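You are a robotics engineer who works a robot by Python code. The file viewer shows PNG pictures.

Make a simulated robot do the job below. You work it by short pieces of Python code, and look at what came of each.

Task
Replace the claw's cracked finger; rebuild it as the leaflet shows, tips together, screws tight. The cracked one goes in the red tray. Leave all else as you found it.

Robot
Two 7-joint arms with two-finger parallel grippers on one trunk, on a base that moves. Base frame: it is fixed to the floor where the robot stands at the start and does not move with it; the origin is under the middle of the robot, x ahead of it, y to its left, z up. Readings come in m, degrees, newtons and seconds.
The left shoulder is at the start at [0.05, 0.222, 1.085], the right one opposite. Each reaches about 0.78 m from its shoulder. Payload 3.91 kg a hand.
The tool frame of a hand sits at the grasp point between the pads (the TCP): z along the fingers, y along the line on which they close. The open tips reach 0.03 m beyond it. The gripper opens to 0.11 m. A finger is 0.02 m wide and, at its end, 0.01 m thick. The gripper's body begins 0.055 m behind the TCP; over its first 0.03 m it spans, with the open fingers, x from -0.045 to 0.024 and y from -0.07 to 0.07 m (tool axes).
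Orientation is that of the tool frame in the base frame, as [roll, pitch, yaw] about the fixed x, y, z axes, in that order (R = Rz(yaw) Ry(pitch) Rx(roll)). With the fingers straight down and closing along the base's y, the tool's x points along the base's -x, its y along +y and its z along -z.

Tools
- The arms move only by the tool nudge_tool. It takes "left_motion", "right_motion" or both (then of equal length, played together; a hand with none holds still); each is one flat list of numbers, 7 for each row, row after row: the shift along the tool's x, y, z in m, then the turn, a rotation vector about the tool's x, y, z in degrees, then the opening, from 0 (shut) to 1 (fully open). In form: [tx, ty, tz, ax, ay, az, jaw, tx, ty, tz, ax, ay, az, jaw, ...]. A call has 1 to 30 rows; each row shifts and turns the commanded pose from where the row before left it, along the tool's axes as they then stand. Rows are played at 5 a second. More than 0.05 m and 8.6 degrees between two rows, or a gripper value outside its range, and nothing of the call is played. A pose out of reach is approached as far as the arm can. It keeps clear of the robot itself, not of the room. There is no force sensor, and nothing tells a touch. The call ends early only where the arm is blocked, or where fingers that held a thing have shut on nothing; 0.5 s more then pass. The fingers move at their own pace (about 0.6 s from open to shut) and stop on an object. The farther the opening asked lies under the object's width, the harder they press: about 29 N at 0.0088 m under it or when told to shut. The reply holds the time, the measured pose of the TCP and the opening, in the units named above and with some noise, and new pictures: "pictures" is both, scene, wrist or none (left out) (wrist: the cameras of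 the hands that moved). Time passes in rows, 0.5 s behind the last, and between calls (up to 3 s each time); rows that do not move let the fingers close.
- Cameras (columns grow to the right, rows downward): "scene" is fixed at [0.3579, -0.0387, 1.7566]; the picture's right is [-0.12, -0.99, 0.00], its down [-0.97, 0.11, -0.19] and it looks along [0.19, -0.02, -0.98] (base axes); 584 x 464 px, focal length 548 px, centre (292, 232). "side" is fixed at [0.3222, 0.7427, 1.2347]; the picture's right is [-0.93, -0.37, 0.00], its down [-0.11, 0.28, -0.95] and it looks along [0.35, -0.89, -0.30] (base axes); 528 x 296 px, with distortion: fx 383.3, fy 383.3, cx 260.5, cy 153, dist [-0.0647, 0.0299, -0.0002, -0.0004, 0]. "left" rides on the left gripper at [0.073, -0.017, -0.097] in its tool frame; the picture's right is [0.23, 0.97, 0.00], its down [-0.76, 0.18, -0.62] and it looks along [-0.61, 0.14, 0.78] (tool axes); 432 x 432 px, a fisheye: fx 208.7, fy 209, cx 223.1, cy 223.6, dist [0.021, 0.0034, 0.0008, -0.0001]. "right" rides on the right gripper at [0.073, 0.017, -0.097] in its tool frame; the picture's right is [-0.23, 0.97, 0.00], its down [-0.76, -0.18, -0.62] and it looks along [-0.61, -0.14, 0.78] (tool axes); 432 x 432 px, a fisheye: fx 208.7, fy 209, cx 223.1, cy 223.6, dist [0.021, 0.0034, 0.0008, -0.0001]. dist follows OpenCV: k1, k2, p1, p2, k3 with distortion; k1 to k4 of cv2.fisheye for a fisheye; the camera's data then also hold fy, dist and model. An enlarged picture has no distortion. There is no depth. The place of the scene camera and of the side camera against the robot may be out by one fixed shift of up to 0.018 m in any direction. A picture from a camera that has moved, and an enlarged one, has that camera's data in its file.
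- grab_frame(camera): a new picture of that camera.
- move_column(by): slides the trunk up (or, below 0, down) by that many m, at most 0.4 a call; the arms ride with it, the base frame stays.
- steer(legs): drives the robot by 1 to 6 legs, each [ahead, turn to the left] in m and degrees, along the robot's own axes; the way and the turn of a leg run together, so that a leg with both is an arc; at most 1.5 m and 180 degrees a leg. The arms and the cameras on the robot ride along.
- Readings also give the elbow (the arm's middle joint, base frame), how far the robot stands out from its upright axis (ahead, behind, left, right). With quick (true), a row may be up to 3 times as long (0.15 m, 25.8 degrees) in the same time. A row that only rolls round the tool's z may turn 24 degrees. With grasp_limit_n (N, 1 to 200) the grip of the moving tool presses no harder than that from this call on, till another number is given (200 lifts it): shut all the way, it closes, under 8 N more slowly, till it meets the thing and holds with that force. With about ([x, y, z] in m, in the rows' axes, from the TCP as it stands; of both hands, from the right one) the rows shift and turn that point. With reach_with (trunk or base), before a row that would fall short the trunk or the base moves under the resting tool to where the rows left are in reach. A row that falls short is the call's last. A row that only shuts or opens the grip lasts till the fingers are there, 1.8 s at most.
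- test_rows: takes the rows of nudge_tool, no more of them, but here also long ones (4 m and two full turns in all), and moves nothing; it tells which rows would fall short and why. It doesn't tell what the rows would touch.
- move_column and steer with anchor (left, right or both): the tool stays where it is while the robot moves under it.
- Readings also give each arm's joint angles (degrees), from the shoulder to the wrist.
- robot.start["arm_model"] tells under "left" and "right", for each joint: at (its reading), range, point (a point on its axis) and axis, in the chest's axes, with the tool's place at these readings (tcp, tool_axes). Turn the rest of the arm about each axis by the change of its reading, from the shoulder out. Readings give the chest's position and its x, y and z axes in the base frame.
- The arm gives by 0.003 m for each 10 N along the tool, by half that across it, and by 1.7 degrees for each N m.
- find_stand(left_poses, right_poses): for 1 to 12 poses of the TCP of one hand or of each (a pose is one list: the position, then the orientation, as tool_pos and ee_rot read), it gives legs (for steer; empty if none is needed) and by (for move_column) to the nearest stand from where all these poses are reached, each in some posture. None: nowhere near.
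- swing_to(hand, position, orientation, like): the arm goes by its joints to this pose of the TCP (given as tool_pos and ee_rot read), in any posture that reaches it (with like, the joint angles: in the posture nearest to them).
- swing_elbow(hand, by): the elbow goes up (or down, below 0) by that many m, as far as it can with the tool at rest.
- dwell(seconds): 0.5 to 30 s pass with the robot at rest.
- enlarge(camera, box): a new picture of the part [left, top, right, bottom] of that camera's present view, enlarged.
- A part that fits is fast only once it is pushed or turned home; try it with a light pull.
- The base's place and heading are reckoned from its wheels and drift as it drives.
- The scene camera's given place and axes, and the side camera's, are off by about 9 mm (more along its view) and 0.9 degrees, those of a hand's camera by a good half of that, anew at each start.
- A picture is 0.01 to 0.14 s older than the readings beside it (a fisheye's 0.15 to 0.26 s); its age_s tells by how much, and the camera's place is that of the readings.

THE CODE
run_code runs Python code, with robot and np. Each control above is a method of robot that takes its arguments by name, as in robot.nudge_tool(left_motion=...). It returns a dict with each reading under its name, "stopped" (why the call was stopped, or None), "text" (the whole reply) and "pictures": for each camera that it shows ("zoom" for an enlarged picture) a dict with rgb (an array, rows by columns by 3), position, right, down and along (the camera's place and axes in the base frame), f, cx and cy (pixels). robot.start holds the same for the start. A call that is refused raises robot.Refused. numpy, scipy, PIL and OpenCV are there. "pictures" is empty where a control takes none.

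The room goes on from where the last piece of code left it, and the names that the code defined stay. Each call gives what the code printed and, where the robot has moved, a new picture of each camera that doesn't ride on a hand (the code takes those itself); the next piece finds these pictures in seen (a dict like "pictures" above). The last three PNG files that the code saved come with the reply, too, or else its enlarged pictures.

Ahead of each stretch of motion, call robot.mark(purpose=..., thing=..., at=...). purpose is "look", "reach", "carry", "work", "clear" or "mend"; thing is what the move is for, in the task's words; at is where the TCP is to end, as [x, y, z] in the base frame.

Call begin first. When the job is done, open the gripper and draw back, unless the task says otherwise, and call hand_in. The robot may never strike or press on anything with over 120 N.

Request:
begin()

```text
The code runs in /workdir/runs/start0.
time_s: 0.0
left_tool_pos: [0.4528, 0.2595, 1.0932]
left_ee_rot: [-179.9, 0.1, -179.9]
left_gripper_width: 0.11
left_joint angles: [110.6, 47.4, -82.0, 87.5, -76.0, 113.4, -135.8]
left_elbow: [0.2507, 0.4287, 1.1631]
right_tool_pos: [0.3143, -0.1348, 1.1367]
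right_ee_rot: [-180.0, 0.0, -180.0]
right_gripper_width: 0.11
right_joint angles: [114.1, 37.3, -67.9, 110.2, -56.2, 115.2, -95.4]
right_elbow: [0.273, -0.3896, 1.1946]
trunk travel left (down, up): [-0.327, 0.155]
robot x, y, heading: [0.0004, -0.0019, 0.2]
stands out: [0.501, 0.293, 0.494, 0.455]
chest position: [0.0007, 0.0003, 1.0855]
chest axes: [[1.0, 0.0, 0.0], [0.0, 1.0, 0.0], [0.0, 0.0, 1.0]]
at 0 s; pictures: scene, side
```

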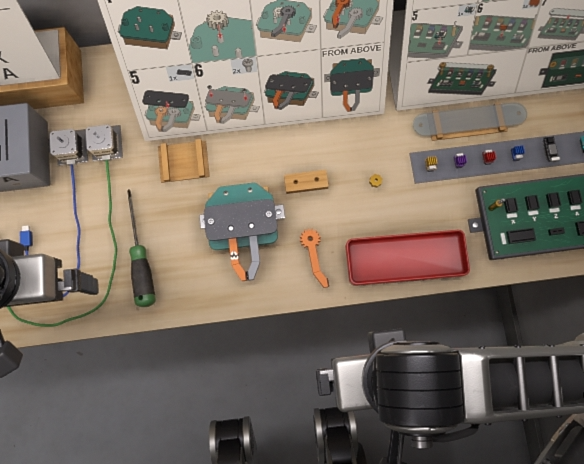

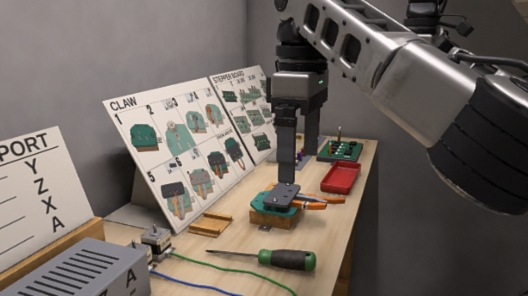

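```python
from PIL import Image
import json
def sv(p,name,scale=1):
    im=Image.fromarray(p['rgb'] if isinstance(p,dict) else p)
    if scale!=1: im=im.resize((int(im.width*scale),int(im.height*scale)),Image.LANCZOS)
    im.save(name)
def zoom(cam,box,name):
    r=robot.enlarge(camera=cam,box=box); p=r['pictures']['zoom']; sv(p,name); return p
print(robot.start.keys())
print(robot.start['arm_model'])
z1=zoom('side',[95,75,255,235],'a.png')
z2=zoom('scene',[110,0,260,150],'b.png')
z3=zoom('scene',[245,0,395,150],'c.png')
print({k:(v.shape if k=='rgb' else v) for k,v in z1.items()})
```

```text
dict_keys(['stopped', 'text', 'time_s', 'left_tool_pos', 'left_ee_rot', 'left_gripper_width', 'left_joint angles', 'left_elbow', 'right_tool_pos', 'right_ee_rot', 'right_gripper_width', 'right_joint angles', 'right_elbow', 'trunk travel left (down, up)', 'robot x, y, heading', 'stands out', 'chest position', 'chest axes', 'pictures', 'arm_model'])
{'left': {'at': [110.63, 47.37, -81.98, 87.52, -76.01, 113.38, -135.83], 'range': [[-66.0, 170.0], [-23.0, 147.0], [-147.0, 147.0], [2.0, 144.0], [-164.0, 164.0], [-115.0, 115.0], [-172.0, 172.0]], 'point': [[0.05, 0.1578, 0.0], [0.05, 0.2222, 0.0], [0.1066, 0.2879, 0.0213], [0.2513, 0.4278, 0.0787], [0.3242, 0.3843, 0.1198], [0.4533, 0.2593, 0.1976], [0.4533, 0.2592, 0.1426]], 'axis': [[0.0, -1.0, 0.0], [-0.3523, 0.0, 0.9359], [-0.6338, -0.7358, -0.2386], [0.4449, -0.0945, -0.8906], [-0.6595, 0.6382, -0.3972], [0.6955, 0.7185, -0.0003], [-0.0001, 0.0005, 1.0]], 'slides': [False, False, False, False, False, False, False], 'tcp': [0.4534, 0.2592, 0.0076], 'tool_axes': [[-1.0, -0.0017, -0.0001], [-0.0017, 1.0, -0.0005], [0.0001, -0.0005, -1.0]]}, 'right': {'at': [114.14, 37.3, -67.89, 110.24, -56.2, 115.16, -95.39], 'range': [[-66.0, 170.0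], [-23.0, 147.0], [-147.0, 147.0], [2.0, 144.0], [-164.0, 164.0], [-115.0, 115.0], [-172.0, 172.0]], 'point': [[0.05, -0.1578, 0.0], [0.05, -0.2222, 0.0], [0.1148, -0.2763, 0.0291], [0.2732, -0.3878, 0.1083], [0.2971, -0.3111, 0.1576], [0.3138, -0.1346, 0.2408], [0.3138, -0.1346, 0.1858]], 'axis': [[0.0, -1.0, 0.0], [0.409, 0.0, -0.9125], [0.7259, -0.6059, 0.3254], [-0.5871, -0.2995, 0.7521], [0.0851, 0.9011, 0.4252], [-0.9956, 0.094, 0.0], [0.0, 0.0, -1.0]], 'slides': [False, False, False, False, False, False, False], 'tcp': [0.3138, -0.1346, 0.0508], 'tool_axes': [[-1.0, 0.0, 0.0], [0.0, 1.0, 0.0], [0.0, 0.0, -1.0]]}}
{'position': array([0.3222, 0.7427, 1.2347]), 'right': array([-0.9284, -0.3716,  0.    ]), 'down': array([-0.1107,  0.2767, -0.9546]), 'along': array([ 0.3547, -0.8862, -0.298 ]), 'f': 700.2, 'cx': 422.2, 'cy': 144.2, 'age_s': 0.046, 'rgb': (296, 528, 3)}
at 0 s; pictures: a.png, b.png, c.png
```

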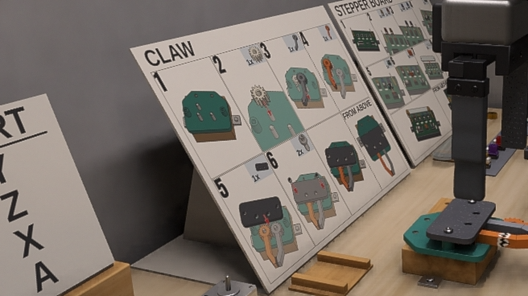

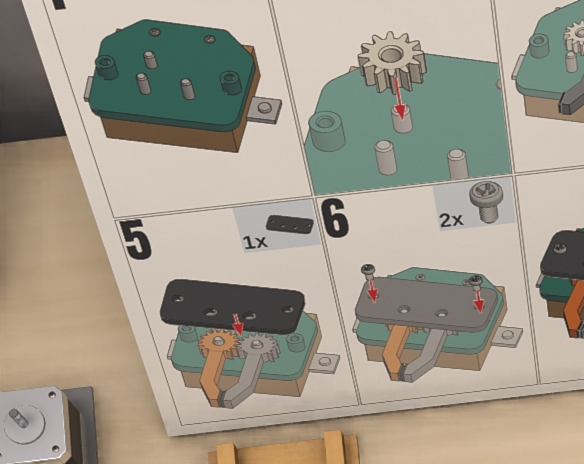

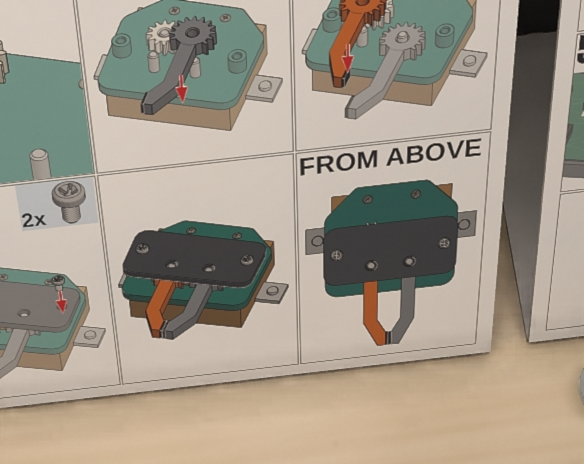

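```python
z1=zoom('scene',[190,180,300,290],'a.png')
z2=zoom('scene',[275,160,405,300],'b.png')
z3=zoom('scene',[90,130,240,315],'c.png')
print({k:(v.shape if k=='rgb' else v) for k,v in z1.items()})
```

```text
{'position': array([ 0.3579, -0.0387,  1.7566]), 'right': array([-0.1154, -0.9933,  0.    ]), 'down': array([-0.9749,  0.1133, -0.1916]), 'along': array([ 0.1903, -0.0221, -0.9815]), 'f': 2312.7, 'cx': 490.3, 'cy': 219.3, 'age_s': 0.044, 'rgb': (464, 584, 3)}
at 0 s; pictures: a.png, b.png, c.png
```

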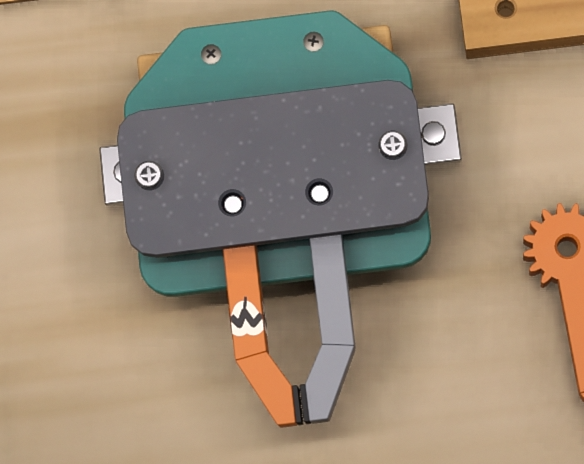

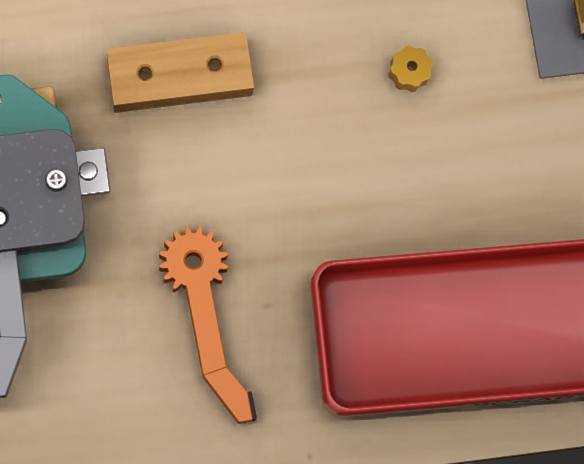

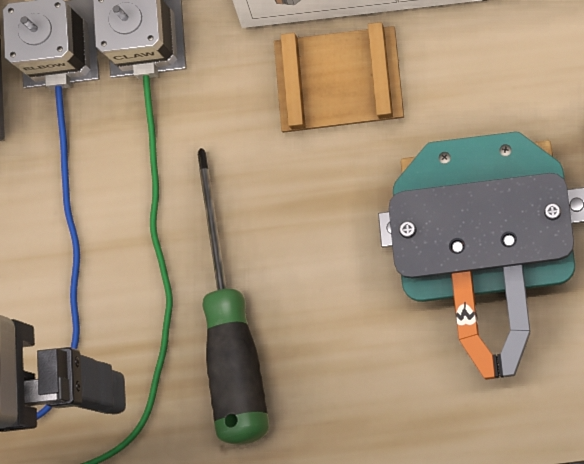

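```python
s1=zoom('side',[240,175,350,235],'a.png')
s2=zoom('side',[145,90,235,155],'b.png')
s3=zoom('side',[185,205,325,280],'c.png')
for n,s in zip('abc',(s1,s2,s3)): sv(s,n+'.png',2)
```

```text
at 0 s; pictures: a.png, b.png, c.png
```

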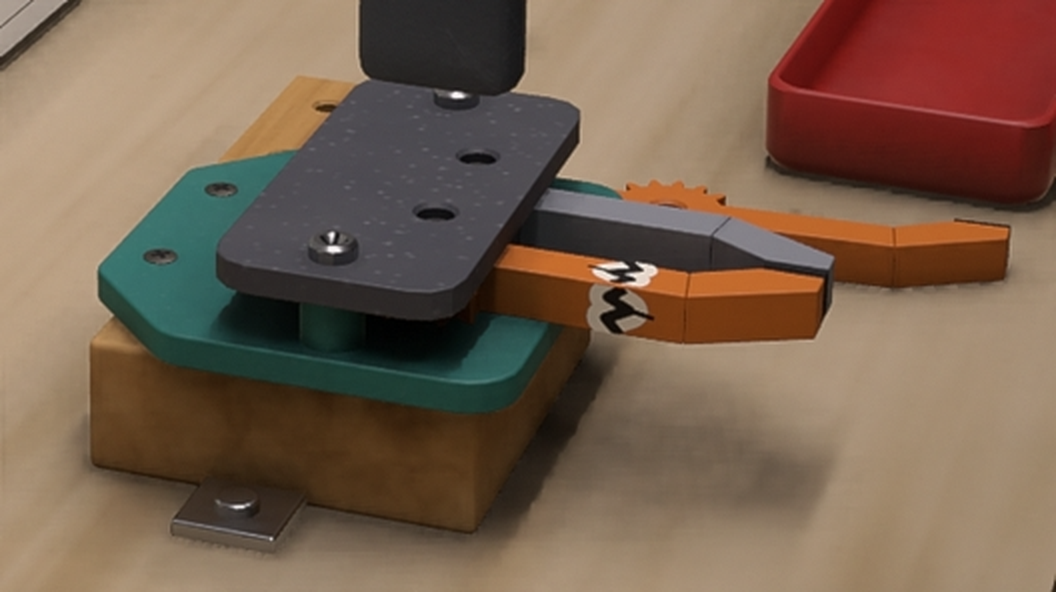

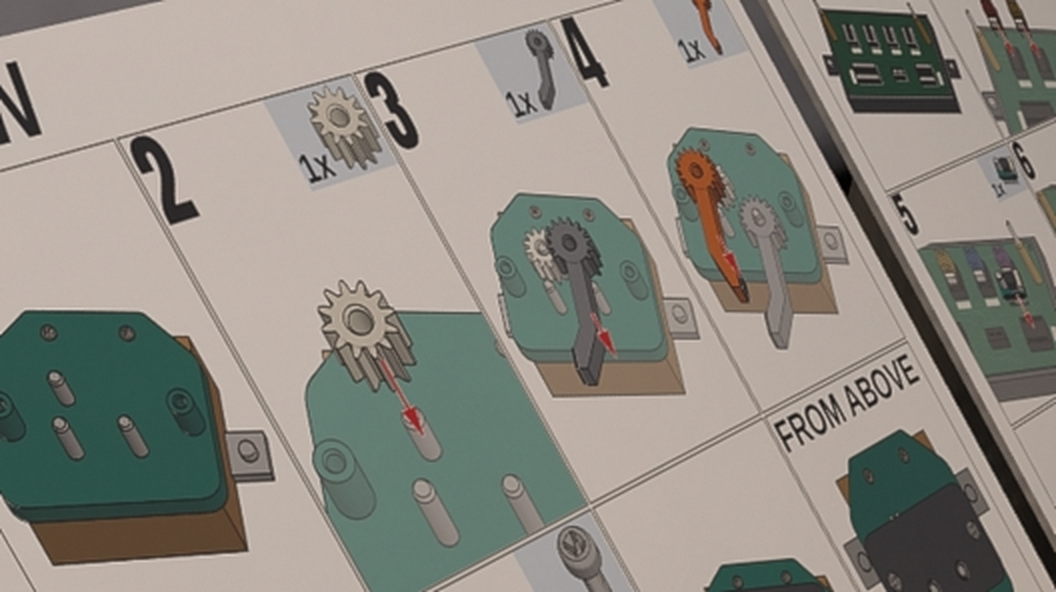

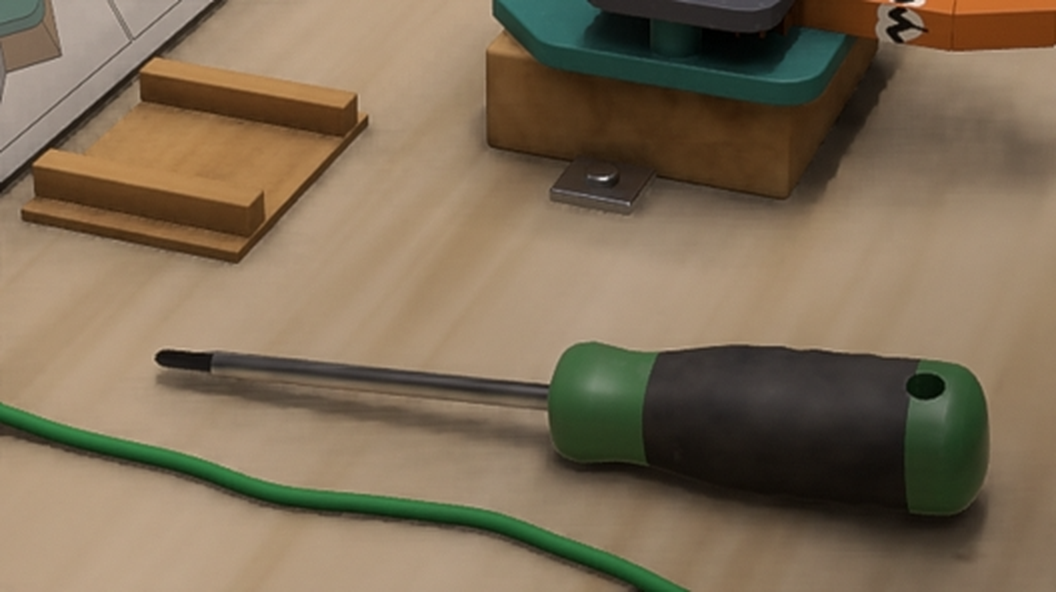

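```python
L0=robot.grab_frame(camera='left'); R0=robot.grab_frame(camera='right')
print(L0['text'])
pl=L0['pictures']['left']; pr=R0['pictures']['right']
print({k:(v.shape if k=='rgb' else v) for k,v in pl.items()})
print({k:(v.shape if k=='rgb' else v) for k,v in pr.items()})
sv(pl,'a.png',2); sv(pr,'b.png',2)
print({k:(v.shape if k=='rgb' else v) for k,v in robot.start['pictures']['side'].items()})
sv(robot.start['pictures']['scene'],'c.png',2)
```

```text
taken
{'position': array([0.3807, 0.242 , 1.1896]), 'right': array([-0.2289,  0.9735, -0.0011]), 'down': array([0.762 , 0.1799, 0.622 ]), 'along': array([ 0.6057,  0.1416, -0.7831]), 'f': 208.7, 'cx': 223.1, 'cy': 223.6, 'fy': 209.0, 'dist': array([ 0.021 ,  0.0034,  0.0008, -0.0001]), 'model': 'fisheye', 'age_s': 0.177, 'rgb': (432, 432, 3)}
{'position': array([ 0.2397, -0.1173,  1.2333]), 'right': array([0.2274, 0.9738, 0.0015]), 'down': array([ 0.7618, -0.1789,  0.6226]), 'along': array([ 0.6065, -0.1405, -0.7826]), 'f': 208.7, 'cx': 223.1, 'cy': 223.6, 'fy': 209.0, 'dist': array([ 0.021 ,  0.0034,  0.0008, -0.0001]), 'model': 'fisheye', 'age_s': 0.166, 'rgb': (432, 432, 3)}
{'position': array([0.3222, 0.7427, 1.2347]), 'right': array([-0.9284, -0.3716,  0.    ]), 'down': array([-0.1107,  0.2767, -0.9546]), 'along': array([ 0.3547, -0.8862, -0.298 ]), 'f': 383.3, 'cx': 260.5, 'cy': 153.0, 'fy': 383.3, 'dist': array([-0.0647,  0.0299, -0.0002, -0.0004,  0.    ]), 'model': 'radial', 'age_s': 0.046, 'rgb': (296, 528, 3)}
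at 0 s; pictures: a.png, b.png, c.png
```

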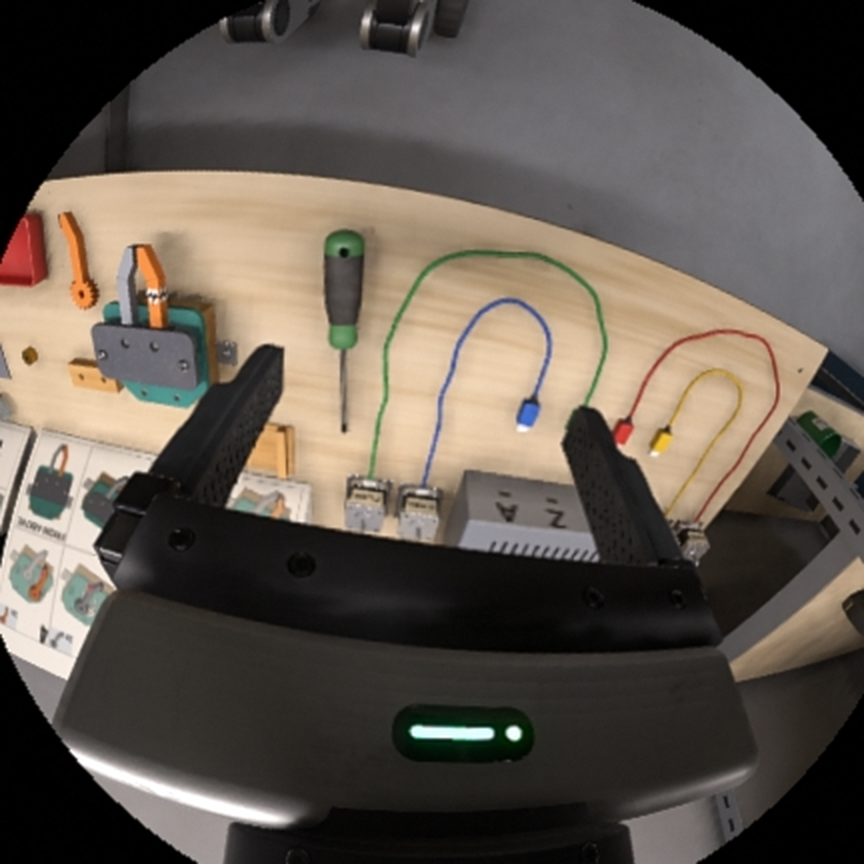

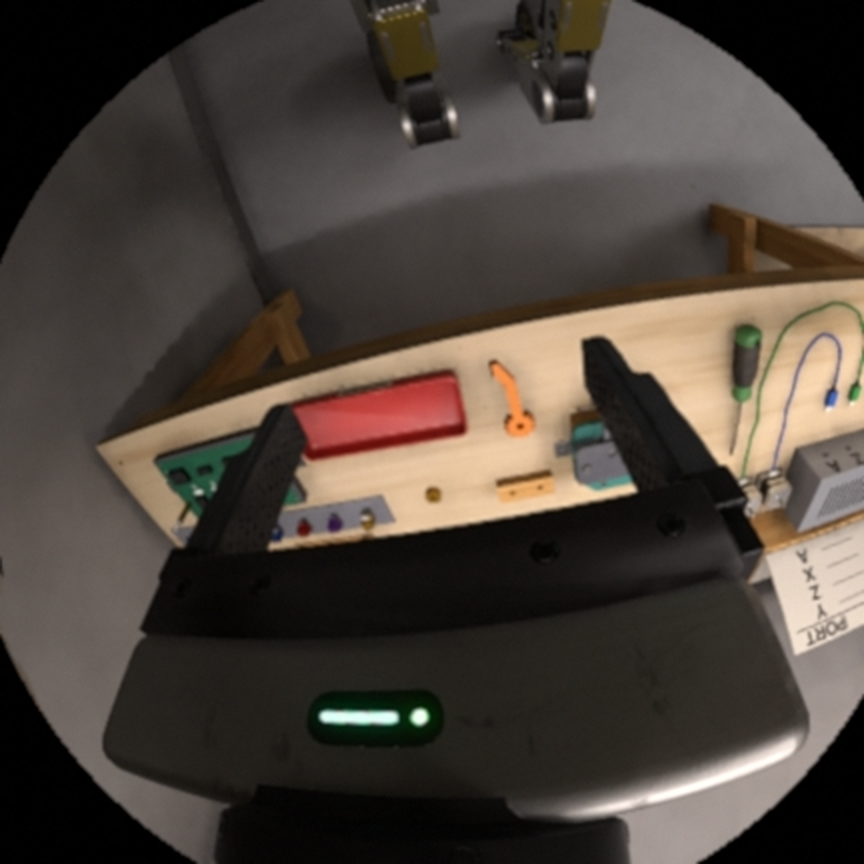

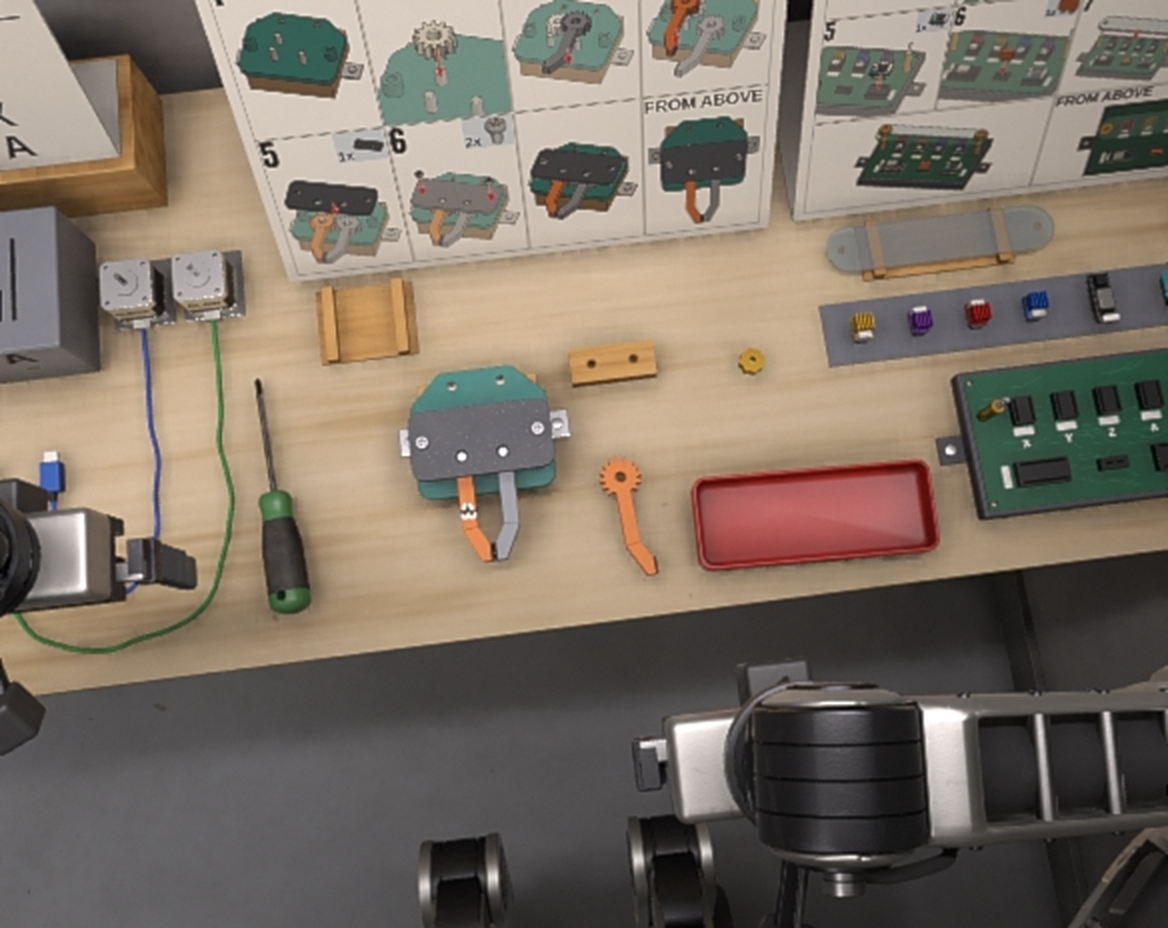

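```python
for i in range(4):
    r=robot.grab_frame(camera='left'); p=r['pictures']['left']; print(r.keys(), p['position'],p['along'],p['right'])
lz1=zoom('left',[20,100,130,210],'a.png'); sv(lz1,'a.png',2)
lz2=zoom('left',[115,108,230,223],'b.png'); sv(lz2,'b.png',2)
rz1=zoom('right',[205,160,325,280],'c.png'); sv(rz1,'c.png',2)
for p in (lz1,lz2,rz1): print({k:(v.shape if k=='rgb' else v) for k,v in p.items()})
```

```text
dict_keys(['stopped', 'text', 'taken', 'pictures']) [0.3807 0.242  1.1896] [ 0.6057  0.1416 -0.7831] [-0.2289  0.9735 -0.0011]
dict_keys(['stopped', 'text', 'taken', 'pictures']) [0.3807 0.242  1.1896] [ 0.6057  0.1416 -0.7831] [-0.2289  0.9735 -0.0011]
dict_keys(['stopped', 'text', 'taken', 'pictures']) [0.3807 0.242  1.1896] [ 0.6057  0.1416 -0.7831] [-0.2289  0.9735 -0.0011]
dict_keys(['stopped', 'text', 'taken', 'pictures']) [0.3807 0.242  1.1896] [ 0.6057  0.1416 -0.7831] [-0.2289  0.9735 -0.0011]
{'position': array([0.3807, 0.242 , 1.1896]), 'right': array([-0.2289,  0.9735, -0.0011]), 'down': array([0.762 , 0.1799, 0.622 ]), 'along': array([ 0.6057,  0.1416, -0.7831]), 'f': 354.9, 'cx': 600.9, 'cy': 410.7, 'age_s': 0.177, 'rgb': (432, 432, 3)}
{'position': array([0.3807, 0.242 , 1.1896]), 'right': array([-0.2289,  0.9735, -0.0011]), 'down': array([0.762 , 0.1799, 0.622 ]), 'along': array([ 0.6057,  0.1416, -0.7831]), 'f': 640.6, 'cx': 407.2, 'cy': 433.8, 'age_s': 0.177, 'rgb': (432, 432, 3)}
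{'position': array([ 0.2397, -0.1173,  1.2333]), 'right': array([0.2274, 0.9738, 0.0015]), 'down': array([ 0.7618, -0.1789,  0.6226]), 'along': array([ 0.6065, -0.1405, -0.7826]), 'f': 676.0, 'cx': 61.8, 'cy': 229.6, 'age_s': 0.166, 'rgb': (432, 432, 3)}
at 0 s; pictures: a.png, b.png, c.png
```

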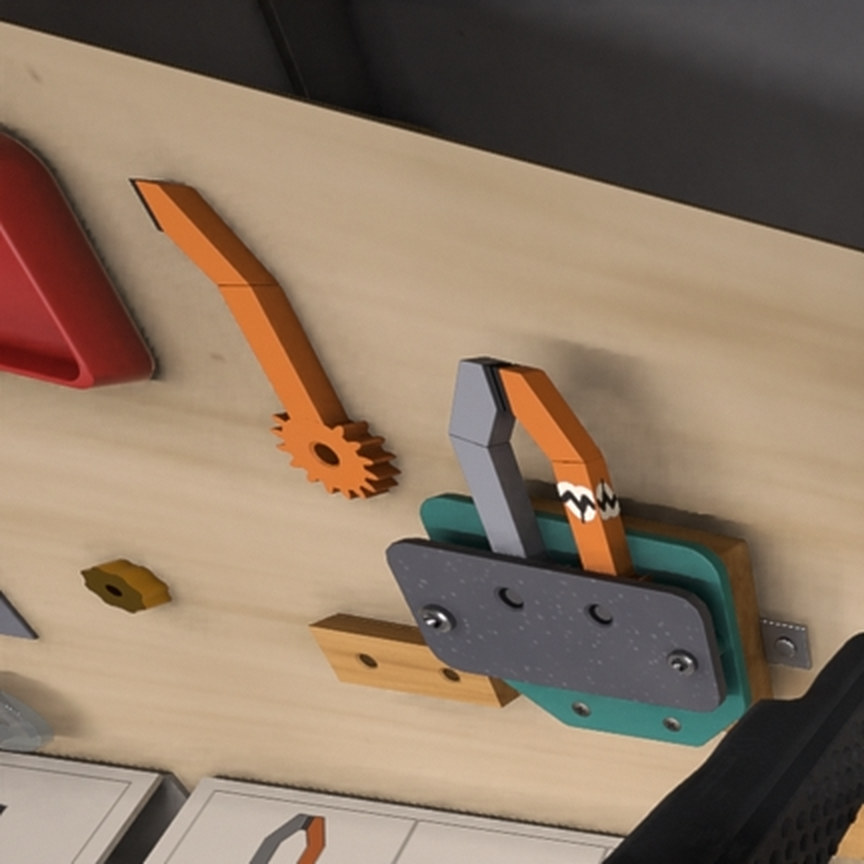

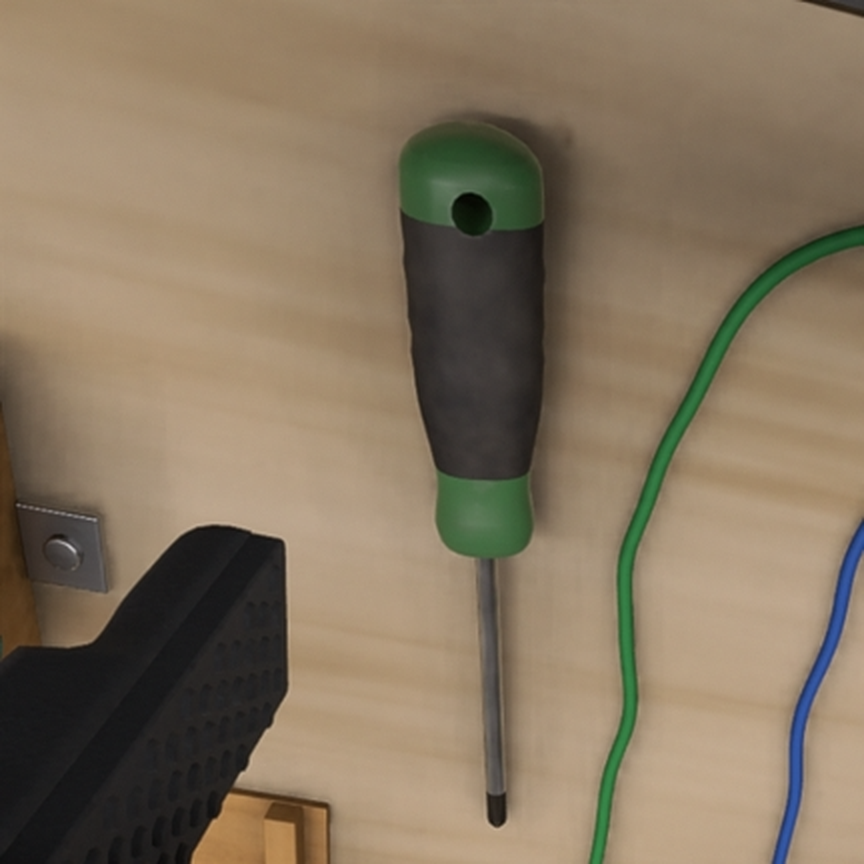

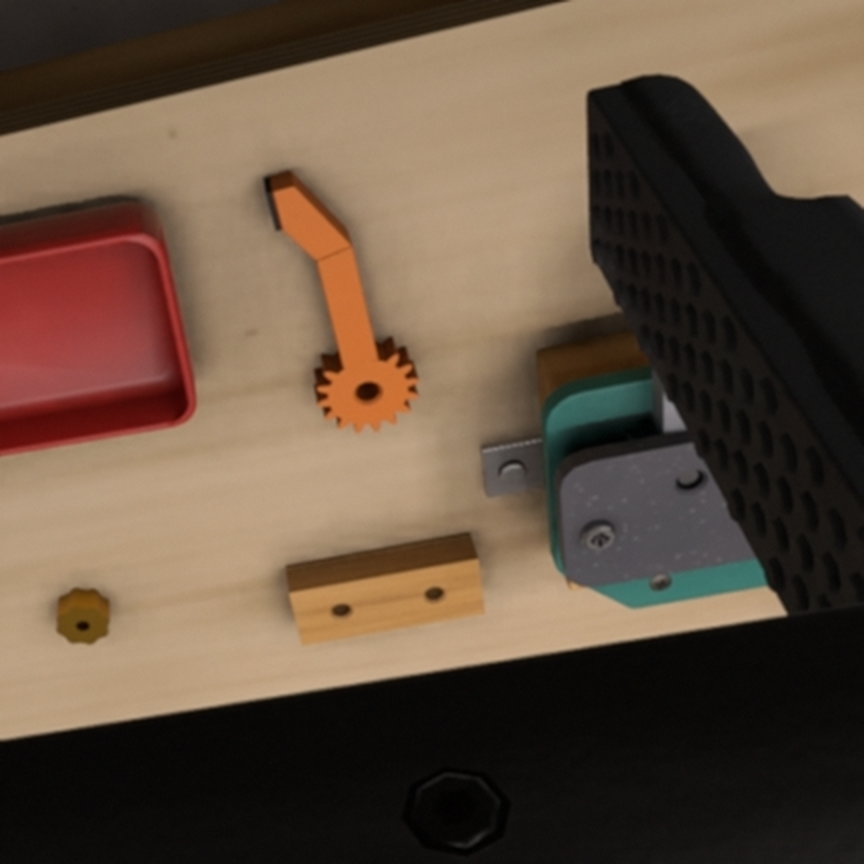

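```python
import cv2
from scipy.spatial.transform import Rotation as Ro
from scipy.optimize import least_squares
np.set_printoptions(precision=4,suppress=True,linewidth=160)
OBS=[]  # (cam, viewkey, pic, name, uv, sigma)
def add(cam,view,p,d,scale=1,sig=1.0):
    for n,uv in d.items(): OBS.append((cam,view,{k:v for k,v in p.items() if k!='rgb'},n,np.array(uv,float)/scale,sig))
CAL={c:np.zeros(6) for c in ('scene','side','left','right')}
VIEW={}
def campose(p,cam,cal=None,vw=None):
    c=(CAL[cam] if cal is None else cal).copy()
    if vw is not None: c=c+vw
    R=np.array([p['right'],p['down'],p['along']]).T
    return np.array(p['position'])+R@c[:3], R@Ro.from_rotvec(c[3:]).as_matrix()
def proj(p,cam,X,cal=None,vw=None):
    t,R=campose(p,cam,cal,vw); q=(np.array(X)-t)@R
    return np.stack([p['cx']+p['f']*q[...,0]/q[...,2],p['cy']+p['f']*q[...,1]/q[...,2]],-1)
def ray(p,cam,uv,scale=1,vw=None):
    t,R=campose(p,cam,None,vw); d=R@np.array([(uv[0]/scale-p['cx'])/p['f'],(uv[1]/scale-p['cy'])/p['f'],1]); return t,d/np.linalg.norm(d)
def onz(p,cam,uv,z,scale=1,vw=None):
    t,d=ray(p,cam,uv,scale,vw); return t+d*(z-t[2])/d[2]
def tri(rays):
    A=np.zeros((3,3));b=np.zeros(3)
    for t,d in rays:
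        M=np.eye(3)-np.outer(d,d);A+=M;b+=M@t
    X=np.linalg.solve(A,b)
    return X,[float(np.linalg.norm(np.cross(X-t,d))) for t,d in rays]
PTS={}
LEVEL=[('scrL','scrR'),('holeL','holeR'),('psL','psR'),('blkL','blkR'),('boltL','boltR')]
def ba(verbose=True):
    names=sorted({o[3] for o in OBS}); names=[n for n in names if len({(o[0],o[1]) for o in OBS if o[3]==n})>1]
    ob=[o for o in OBS if o[3] in names]
    views=sorted({(o[0],o[1]) for o in ob if o[0] in('left','right')})
    cams=list(CAL)
    X0=[tri([ray(o[2],o[0],o[4]) for o in ob if o[3]==n])[0] for n in names]
    x0=np.concatenate([np.concatenate([CAL[c] for c in cams]),np.zeros(6*len(views)),np.concatenate(X0)])
    def un(x):
        cal={c:x[6*i:6*i+6] for i,c in enumerate(cams)}
        vw={v:x[24+6*i:30+6*i] for i,v in enumerate(views)}
        P={n:x[24+6*len(views)+3*i:27+6*len(views)+3*i] for i,n in enumerate(names)}
        return cal,vw,P
    def res(x):
        cal,vw,P=un(x); r=[]
        for c,v,p,n,uv,s in ob: r.append((proj(p,c,P[n],cal[c],vw.get((c,v)))-uv)/s)
        for c in cams:
            st,sr=(0.008,0.6) if c in('scene','side') else (0.003,0.3)
            r.append(cal[c][:3]/st); r.append(cal[c][3:]/np.radians(sr))
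        for v in views: r.append(vw[v][:3]/0.0005); r.append(vw[v][3:]/np.radians(0.08))
        for a,b in LEVEL:
            if a in P and b in P: r.append([(P[a][2]-P[b][2])/0.0001])
        return np.concatenate(r)
    s=least_squares(res,x0,x_scale=0.001,loss='soft_l1',f_scale=2)
    cal,vw,P=un(s.x); CAL.update(cal); VIEW.update(vw); PTS.update(P)
    cov=np.linalg.inv(s.jac.T@s.jac); sd=np.sqrt(np.diag(cov)); _,_,SP=un(sd)
    if verbose:
        for c in cams: print(c,cal[c][:3]*1000,np.degrees(cal[c][3:]))
        for n in names: print(n,P[n],SP[n]*1000,[ (o[0][:2],round(float(np.linalg.norm(proj(o[2],o[0],P[n],None,vw.get((o[0],o[1])))-o[4])),1)) for o in ob if o[3]==n])
add('scene',0,z1,dict(scrL=(148,174),scrR=(393,144),holeL=(231.5,202),holeR=(319,191.5),psL=(211,54),psR=(313.5,41),boltR=(433.5,132),oKo=(236,359),oKi=(267,352),gKi=(322,345),gKo=(354,346)))
add('scene',0,z2,dict(blkL=(145,72.5),blkR=(214.5,64),knob=(412,65.5),spH=(193,260),spKo=(203,375),spKi=(227,368),spot1=(267,305),spot2=(310,456)))
add('scene',0,z3,dict(dtip=(202,149),dhole=(231,421),rest1=(282,131),rest2=(403,116)),sig=1.5)
add('side',0,s1,dict(scrL=(333,240),holeL=(435,212),holeR=(478,157),psL=(160,256),psR=(221,189),blkR=(327,106),boltL=(237,499),oKo=(688,286),gKo=(727,217),gKi=(712,233),spKo=(894,246)),2)
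add('side',0,s3,dict(dtip=(155,358),dhole=(925,385),boltL=(602,174),rest1=(238,252),rest2=(368,116)),2,1.5)
add('left',0,lz1,dict(scrL=(680,662),scrR=(433,619),holeL=(600,614),holeR=(511,597),psL=(672,724),psR=(582,709),blkL=(451,675),blkR=(368,660),knob=(114,591),spH=(326,454),boltL=(785,647),oKo=(585,462),oKi=(553,461),gKi=(484,446),gKo=(449,435),spKi=(219,285),spKo=(254,285),spot1=(218,356),spot2=(35,74)),2,0.7)
add('left',0,lz2,dict(dtip=(497,827),dhole=(472,214),boltL=(60,553),rest1=(329,804)),2)
add('right',0,rz1,dict(spH=(368,391),blkL=(434,594),blkR=(341,610),knob=(83,626),scrR=(599,538),holeR=(690,479),psR=(659,582),boltR=(512,471),spKi=(318,262),spKo=(351,249),spot1=(251,332),spot2=(172,132)),2,0.7)
LEVEL+= [('spot1','spot2'),('rest1','rest2'),('oKo','gKo'),('oKi','gKi'),('oKo','oKi'),('spH','spKo'),('spH','spKi')]
ba()
```

```text
scene [ 2.4952 -6.3907  1.291 ] [ 0.1278  0.3145 -0.1945]
side [-3.562   0.9102  0.0207] [-0.0409  0.4128  0.0299]
left [-0.0119 -2.1557  0.0535] [0.0162 0.5593 0.1936]
right [ 0.6473  1.0059 -1.072 ] [-0.2251 -0.0153  0.0513]
blkL [ 0.6247 -0.0832  0.8608] [3.68   3.0493 4.1685] [('sc', 0.2), ('le', 0.2), ('ri', 0.0)]
blkR [ 0.6252 -0.1193  0.8608] [3.709  3.2139 4.1687] [('sc', 0.2), ('si', 0.6), ('le', 0.3), ('ri', 0.1)]
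boltL [0.5777 0.0747 0.8494] [3.2986 2.6247 4.0706] [('si', 0.1), ('si', 0.7), ('le', 0.3), ('le', 0.5)]
boltR [ 0.5796 -0.0488  0.8494] [3.388  2.8774 4.072 ] [('sc', 0.4), ('ri', 0.3)]
dhole [0.4573 0.1853 0.875 ] [2.7121 2.4964 3.8394] [('sc', 0.7), ('si', 0.3), ('le', 0.3)]
dtip [0.6477 0.2014 0.8479] [3.7393 2.8152 4.1253] [('sc', 1.2), ('si', 0.3), ('le', 0.5)]
gKi [0.4918 0.0015 0.8964] [2.8413 2.5794 3.6891] [('sc', 0.8), ('si', 0.4), ('le', 1.0)]
gKo [ 0.4906 -0.0099  0.8964] [2.8501 2.61   3.6892] [('sc', 1.8), ('si', 1.9), ('le', 0.6)]
holeL [0.5481 0.0298 0.9038] [3.073  2.5478 3.6537] [('sc', 0.6), ('si', 0.2), ('le', 0.4)]
holeR [ 0.5484 -0.0032  0.9038] [3.0882 2.6271 3.6536] [('sc', 0.8), ('si', 0.4), ('le', 0.2), ('ri', 0.5)]
knob [ 0.6142 -0.2203  0.8575] [3.8174 3.7569 4.391 ] [('sc', 0.2), ('le', 0.4), ('ri', 0.2)]
oKi [0.4917 0.023  0.8964] [2.8349 2.5284 3.6885] [('sc', 1.5), ('le', 1.1)]
oKo [0.4898 0.0343 0.8964] [2.8167 2.495  3.6884] [('sc', 0.7), ('si', 3.5), ('le', 0.9)]
psL [0.6121 0.0341 0.8845] [3.452  2.6441 3.8552] [('sc', 0.0), ('si', 0.4), ('le', 0.2)]
psR [ 0.6128 -0.0062  0.8845] [3.4758 2.7428 3.8559] [('sc', 0.1), ('si', 0.3), ('le', 0.1), ('ri', 0.2)]
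rest1 [0.6532 0.1468 0.8465] [3.779  2.7371 4.1533] [('sc', 1.4), ('si', 1.2), ('le', 1.3)]
rest2 [0.6552 0.0628 0.8465] [3.8245 2.8746 4.1536] [('sc', 0.5), ('si', 0.4)]
scrL [0.5615 0.0597 0.9078] [3.1226 2.506  3.6273] [('sc', 0.5), ('si', 0.9), ('le', 0.7)]
scrR [ 0.5629 -0.033   0.9079] [3.1725 2.7228 3.6279] [('sc', 0.4), ('le', 0.6), ('ri', 0.3)]
spH [ 0.5257 -0.0964  0.8568] [3.1496 2.9861 4.0517] [('sc', 0.3), ('le', 0.4), ('ri', 0.2)]
spKi [ 0.4702 -0.1062  0.8568] [2.9084 2.9847 4.0521] [('sc', 1.4), ('le', 0.1), ('ri', 0.9)]
spKo [ 0.4677 -0.0945  0.8568] [2.8889 2.927  4.0513] [('sc', 0.7), ('si', 0.4), ('le', 0.9), ('ri', 1.4)]
spot1 [ 0.5    -0.1318  0.8457] [3.0951 3.1434 4.2157] [('sc', 1.0), ('le', 0.2), ('ri', 0.4)]
spot2 [ 0.4218 -0.1432  0.8457] [2.8094 3.1455 4.2157] [('sc', 1.2), ('le', 0.2), ('ri', 0.6)]
at 0 s; pictures: none, as the robot has not moved
```

```python
def plane(p,cam,a,b,scale=1,vw=None):
    t,d1=ray(p,cam,a,scale,vw); _,d2=ray(p,cam,b,scale,vw); n=np.cross(d1,d2); n/=np.linalg.norm(n); return n,n@t
def line_from(planes):
    N=np.array([p[0] for p in planes]); D=np.array([p[1] for p in planes])
    u=np.linalg.svd(N)[2][-1]; 
    return u,N,D
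def near_on_line(P,u,r):
    t,d=r; A=np.array([u,-d]).T; s=np.linalg.lstsq(A,t-P,rcond=None)[0]; return s[0],np.linalg.norm(P+s[0]*u-t-s[1]*d)
pls=[plane(s3,'side',(155,358),(930,437),2),plane(lz2,'left',(497,827),(472,200),2),plane(z3,'scene',(202,149),(241,422))]
u,N,D=line_from(pls); u*=np.sign(u[0])
P=np.linalg.lstsq(np.vstack([N,u]),np.append(D,u@PTS['dtip']),rcond=None)[0]
print(u,P,np.degrees(np.arcsin(u[2])),np.degrees(np.arctan2(u[1],u[0])))
for nm,uv in dict(tip=(155,358),blk=(212,352),shaft=(549,384),f1=(590,342),f2=(590,463),neck=(650,351),neck2=(640,463),m1=(750,346),m2=(750,490),m3=(830,350),m4=(830,501),b1=(930,360),b2=(930,514),butt=(989,445)).items():
    print(nm,np.round(near_on_line(P,u,ray(s3,'side',uv,2)),4))
for nm,uv in dict(tip=(497,827),sh=(476,560),f1=(435,515),f2=(534,515),n1=(438,475),n2=(529,475),m1=(412,360),m2=(545,360),b1=(401,200),b2=(544,200),butt=(471,121)).items():
    print(nm,np.round(near_on_line(P,u,ray(lz2,'left',uv,2)),4))
sc=robot.start['pictures']['scene']
for uv in [(60,691),(300,665),(600,631),(1000,581)]: print('edge',onz(sc,'scene',uv,0.846,2))
for uv in [(0,22),(864,251)]: print('edge',onz(lz1,'left',uv,0.846,2))
for uv in [(291,281),(769,228)]: print('leaflet foot',onz(sc,'scene',uv,0.846,2))
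e1=zoom('side',[300,130,430,296],'a.png'); sv(e1,'a.png',2)
e2=zoom('side',[198,240,238,265],'b.png'); sv(e2,'b.png',2)
e3=zoom('left',[155,195,190,230],'c.png'); sv(e3,'c.png',2)
```

```text
[ 0.9932  0.0968 -0.0649] [0.6477 0.2012 0.8476] -3.721438241270667 5.565460081246971
tip [0.0002 0.    ]
blk [-0.0147  0.0028]
shaft [-0.1014  0.0031]
f1 [-0.1105  0.0137]
f2 [-0.1133  0.0139]
neck [-0.1254  0.0129]
neck2 [-0.1253  0.0127]
m1 [-0.1493  0.0162]
m2 [-0.152   0.0161]
m3 [-0.1683  0.017 ]
m4 [-0.1708  0.0166]
b1 [-0.1917  0.0168]
b2 [-0.1939  0.0171]
butt [-0.2063  0.0007]
tip [0.0007 0.0001]
sh [-0.0978  0.0031]
f1 [-0.1114  0.0133]
f2 [-0.1123  0.0128]
n1 [-0.1229  0.0119]
n2 [-0.1238  0.0116]
m1 [-0.1532  0.0164]
m2 [-0.1551  0.0159]
b1 [-0.1897  0.0163]
b2 [-0.1924  0.0157]
butt [-0.2071  0.0001]
edge [0.4033 0.3757 0.846 ]
edge [0.4021 0.1813 0.846 ]
edge [ 0.4017 -0.065   0.846 ]
edge [ 0.405 -0.4    0.846]
edge [ 0.4104 -0.1455  0.846 ]
edge [0.4059 0.1209 0.846 ]
leaflet foot [0.7327 0.1682 0.846 ]
leaflet foot [ 0.7353 -0.2545  0.846 ]
at 0 s; pictures: a.png, b.png, c.png
```

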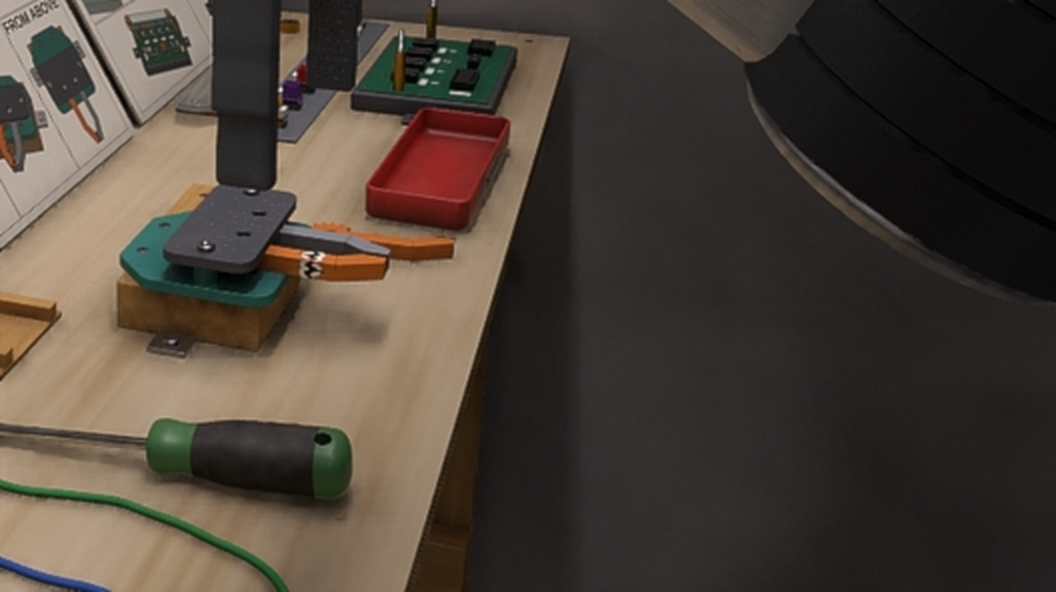

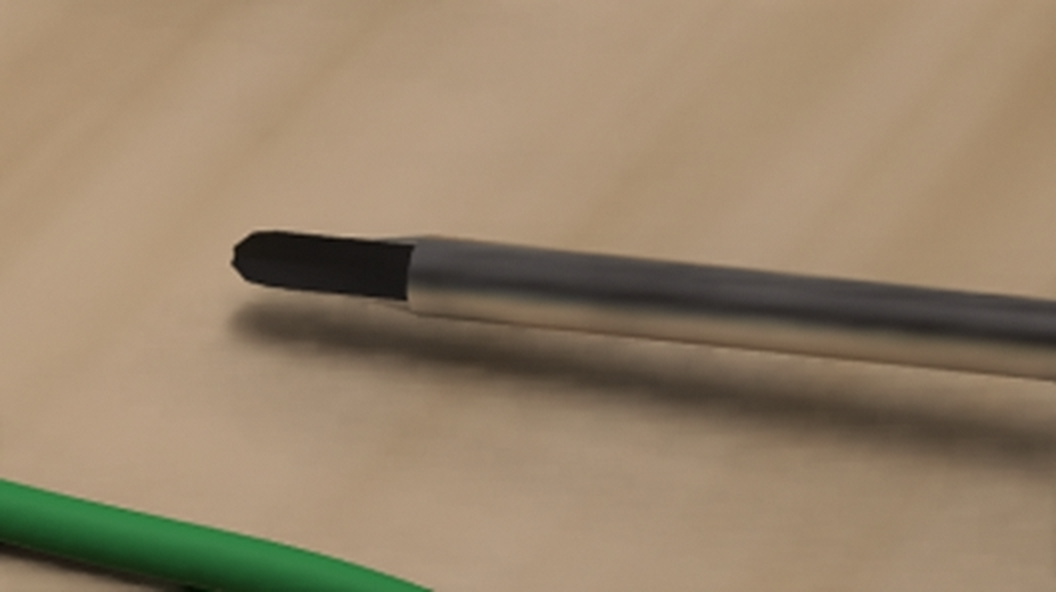

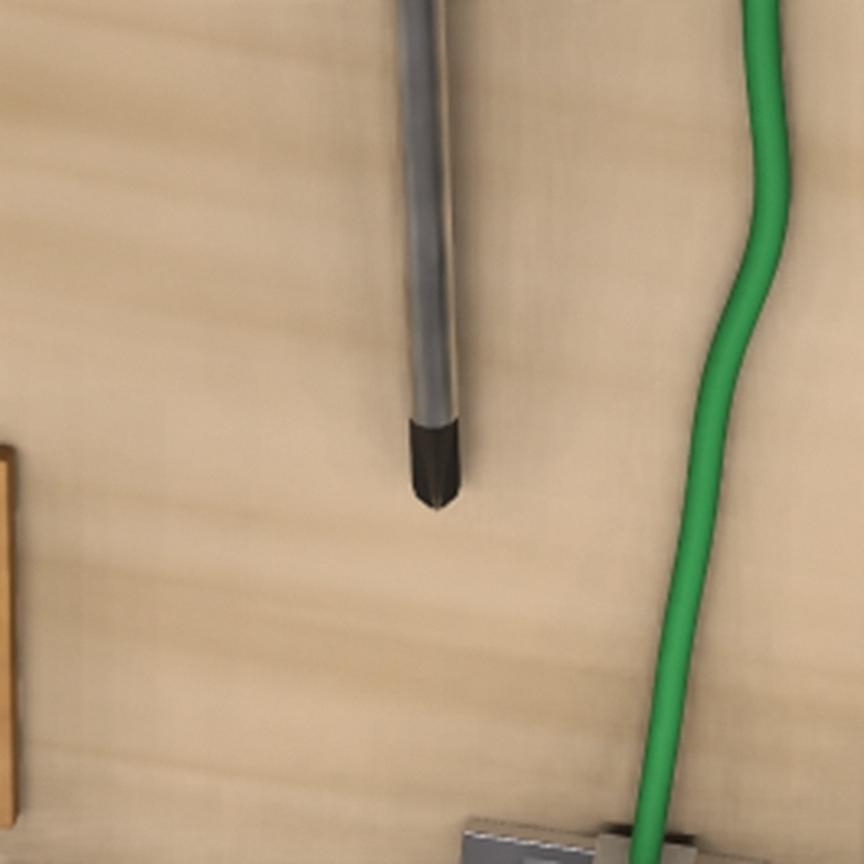

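```python
g1=zoom('side',[255,60,345,190],'a.png'); sv(g1,'a.png',2)
g2=zoom('scene',[0,225,110,325],'b.png'); sv(g2,'b.png',1.5)
g3=zoom('scene',[300,320,440,450],'c.png'); sv(g3,'c.png',1.5)
```

```text
at 0 s; pictures: a.png, b.png, c.png
```

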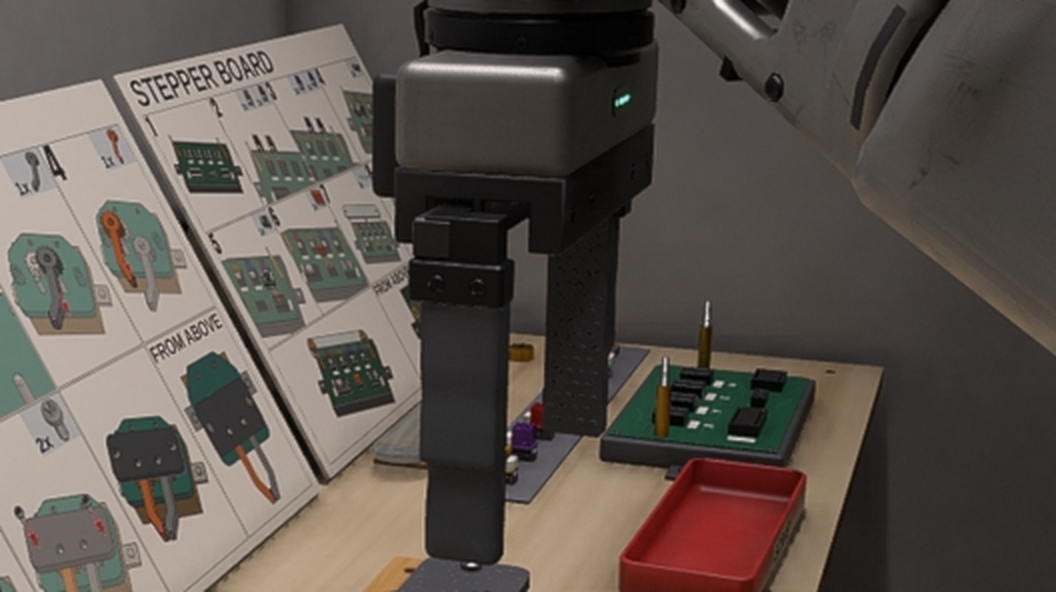

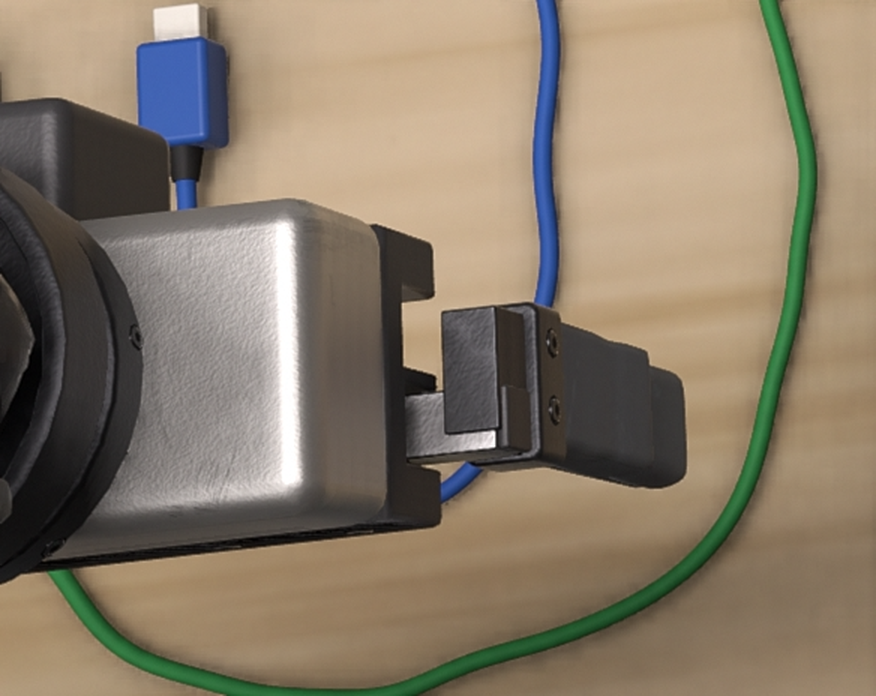

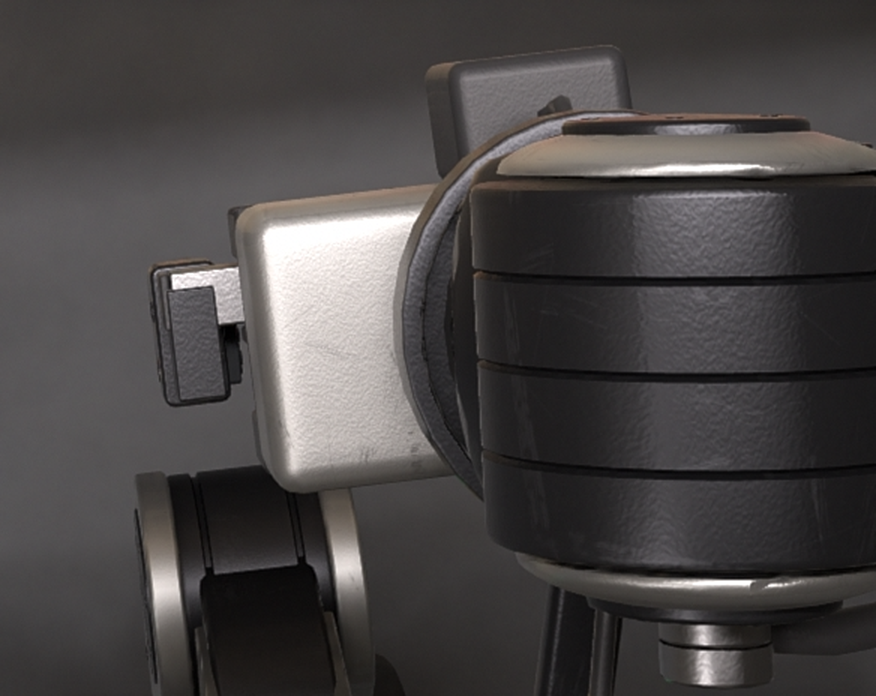

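```python
def pose(r,h):
    return np.array(r[h+'_tool_pos'],float), Ro.from_euler('xyz',r[h+'_ee_rot'],degrees=True).as_matrix()
pL,RL=pose(robot.start,'left'); pR,RR=pose(robot.start,'right')
for q in [(0,0.065,0.03),(0,-0.055,0.03),(0.024,0.055,-0.055),(-0.024,0.055,-0.055)]: print(q,proj(g1,'side',pL+RL@q)*2)
print(proj(g2,'scene',pL+RL@(0,-0.065,0.03))*1.5)
for q in [(0.01,-0.055,0.03),(-0.01,-0.055,0.03),(0.01,-0.065,0.03)]: print(q,proj(lz2,'left',pL+RL@q)*2)
for q in [(0.01,0.055,0.03),(-0.01,0.055,0.03),(0.01,0.065,0.03)]: print(q,proj(rz1,'right',pR+RR@q)*2)
print(RL.T@(pl['position']-pL), RR.T@(pr['position']-pR))
print(RL.T@np.array([pl['right'],pl['down'],pl['along']]).T)
lz3=zoom('left',[255,185,335,265],'a.png'); sv(lz3,'a.png',2)
rz3=zoom('right',[95,185,175,265],'b.png'); sv(rz3,'b.png',2)
for q in [(0.01,0.055,0.03),(-0.01,0.055,0.03),(0.01,0.065,0.03)]: print(q,proj(lz3,'left',pL+RL@q)*2)
for q in [(0.01,-0.055,0.03),(-0.01,-0.055,0.03),(0.01,-0.065,0.03)]: print(q,proj(rz3,'right',pR+RR@q)*2)
```

```text
(0, 0.065, 0.03) [475.2533 543.8208]
(0, -0.055, 0.03) [583.2635 420.3307]
(0.024, 0.055, -0.055) [585.1118 232.6971]
(-0.024, 0.055, -0.055) [407.7516 219.3662]
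[655.9151 455.7933]
(0.01, -0.055, 0.03) [304.2079 519.462 ]
(-0.01, -0.055, 0.03) [305.8704 685.9698]
(0.01, -0.065, 0.03) [201.7758 498.1129]
(0.01, 0.055, 0.03) [632.2165  76.5695]
(-0.01, 0.055, 0.03) [632.0276 249.0184]
(0.01, 0.065, 0.03) [737.003   54.1948]
[ 0.072  -0.0175 -0.0965] [ 0.0746  0.0175 -0.0966]
[[ 0.2272 -0.7634 -0.6046]
 [ 0.9739  0.1775  0.1419]
 [-0.001  -0.621   0.7839]]
(0.01, 0.055, 0.03) [425.7572 199.9384]
(-0.01, 0.055, 0.03) [314.578  403.0258]
(0.01, 0.065, 0.03) [545.6551 224.9277]
(0.01, -0.055, 0.03) [598.58   194.8831]
(-0.01, -0.055, 0.03) [702.4902 383.3181]
(0.01, -0.065, 0.03) [487.1477 218.6769]
at 0 s; pictures: a.png, b.png
```

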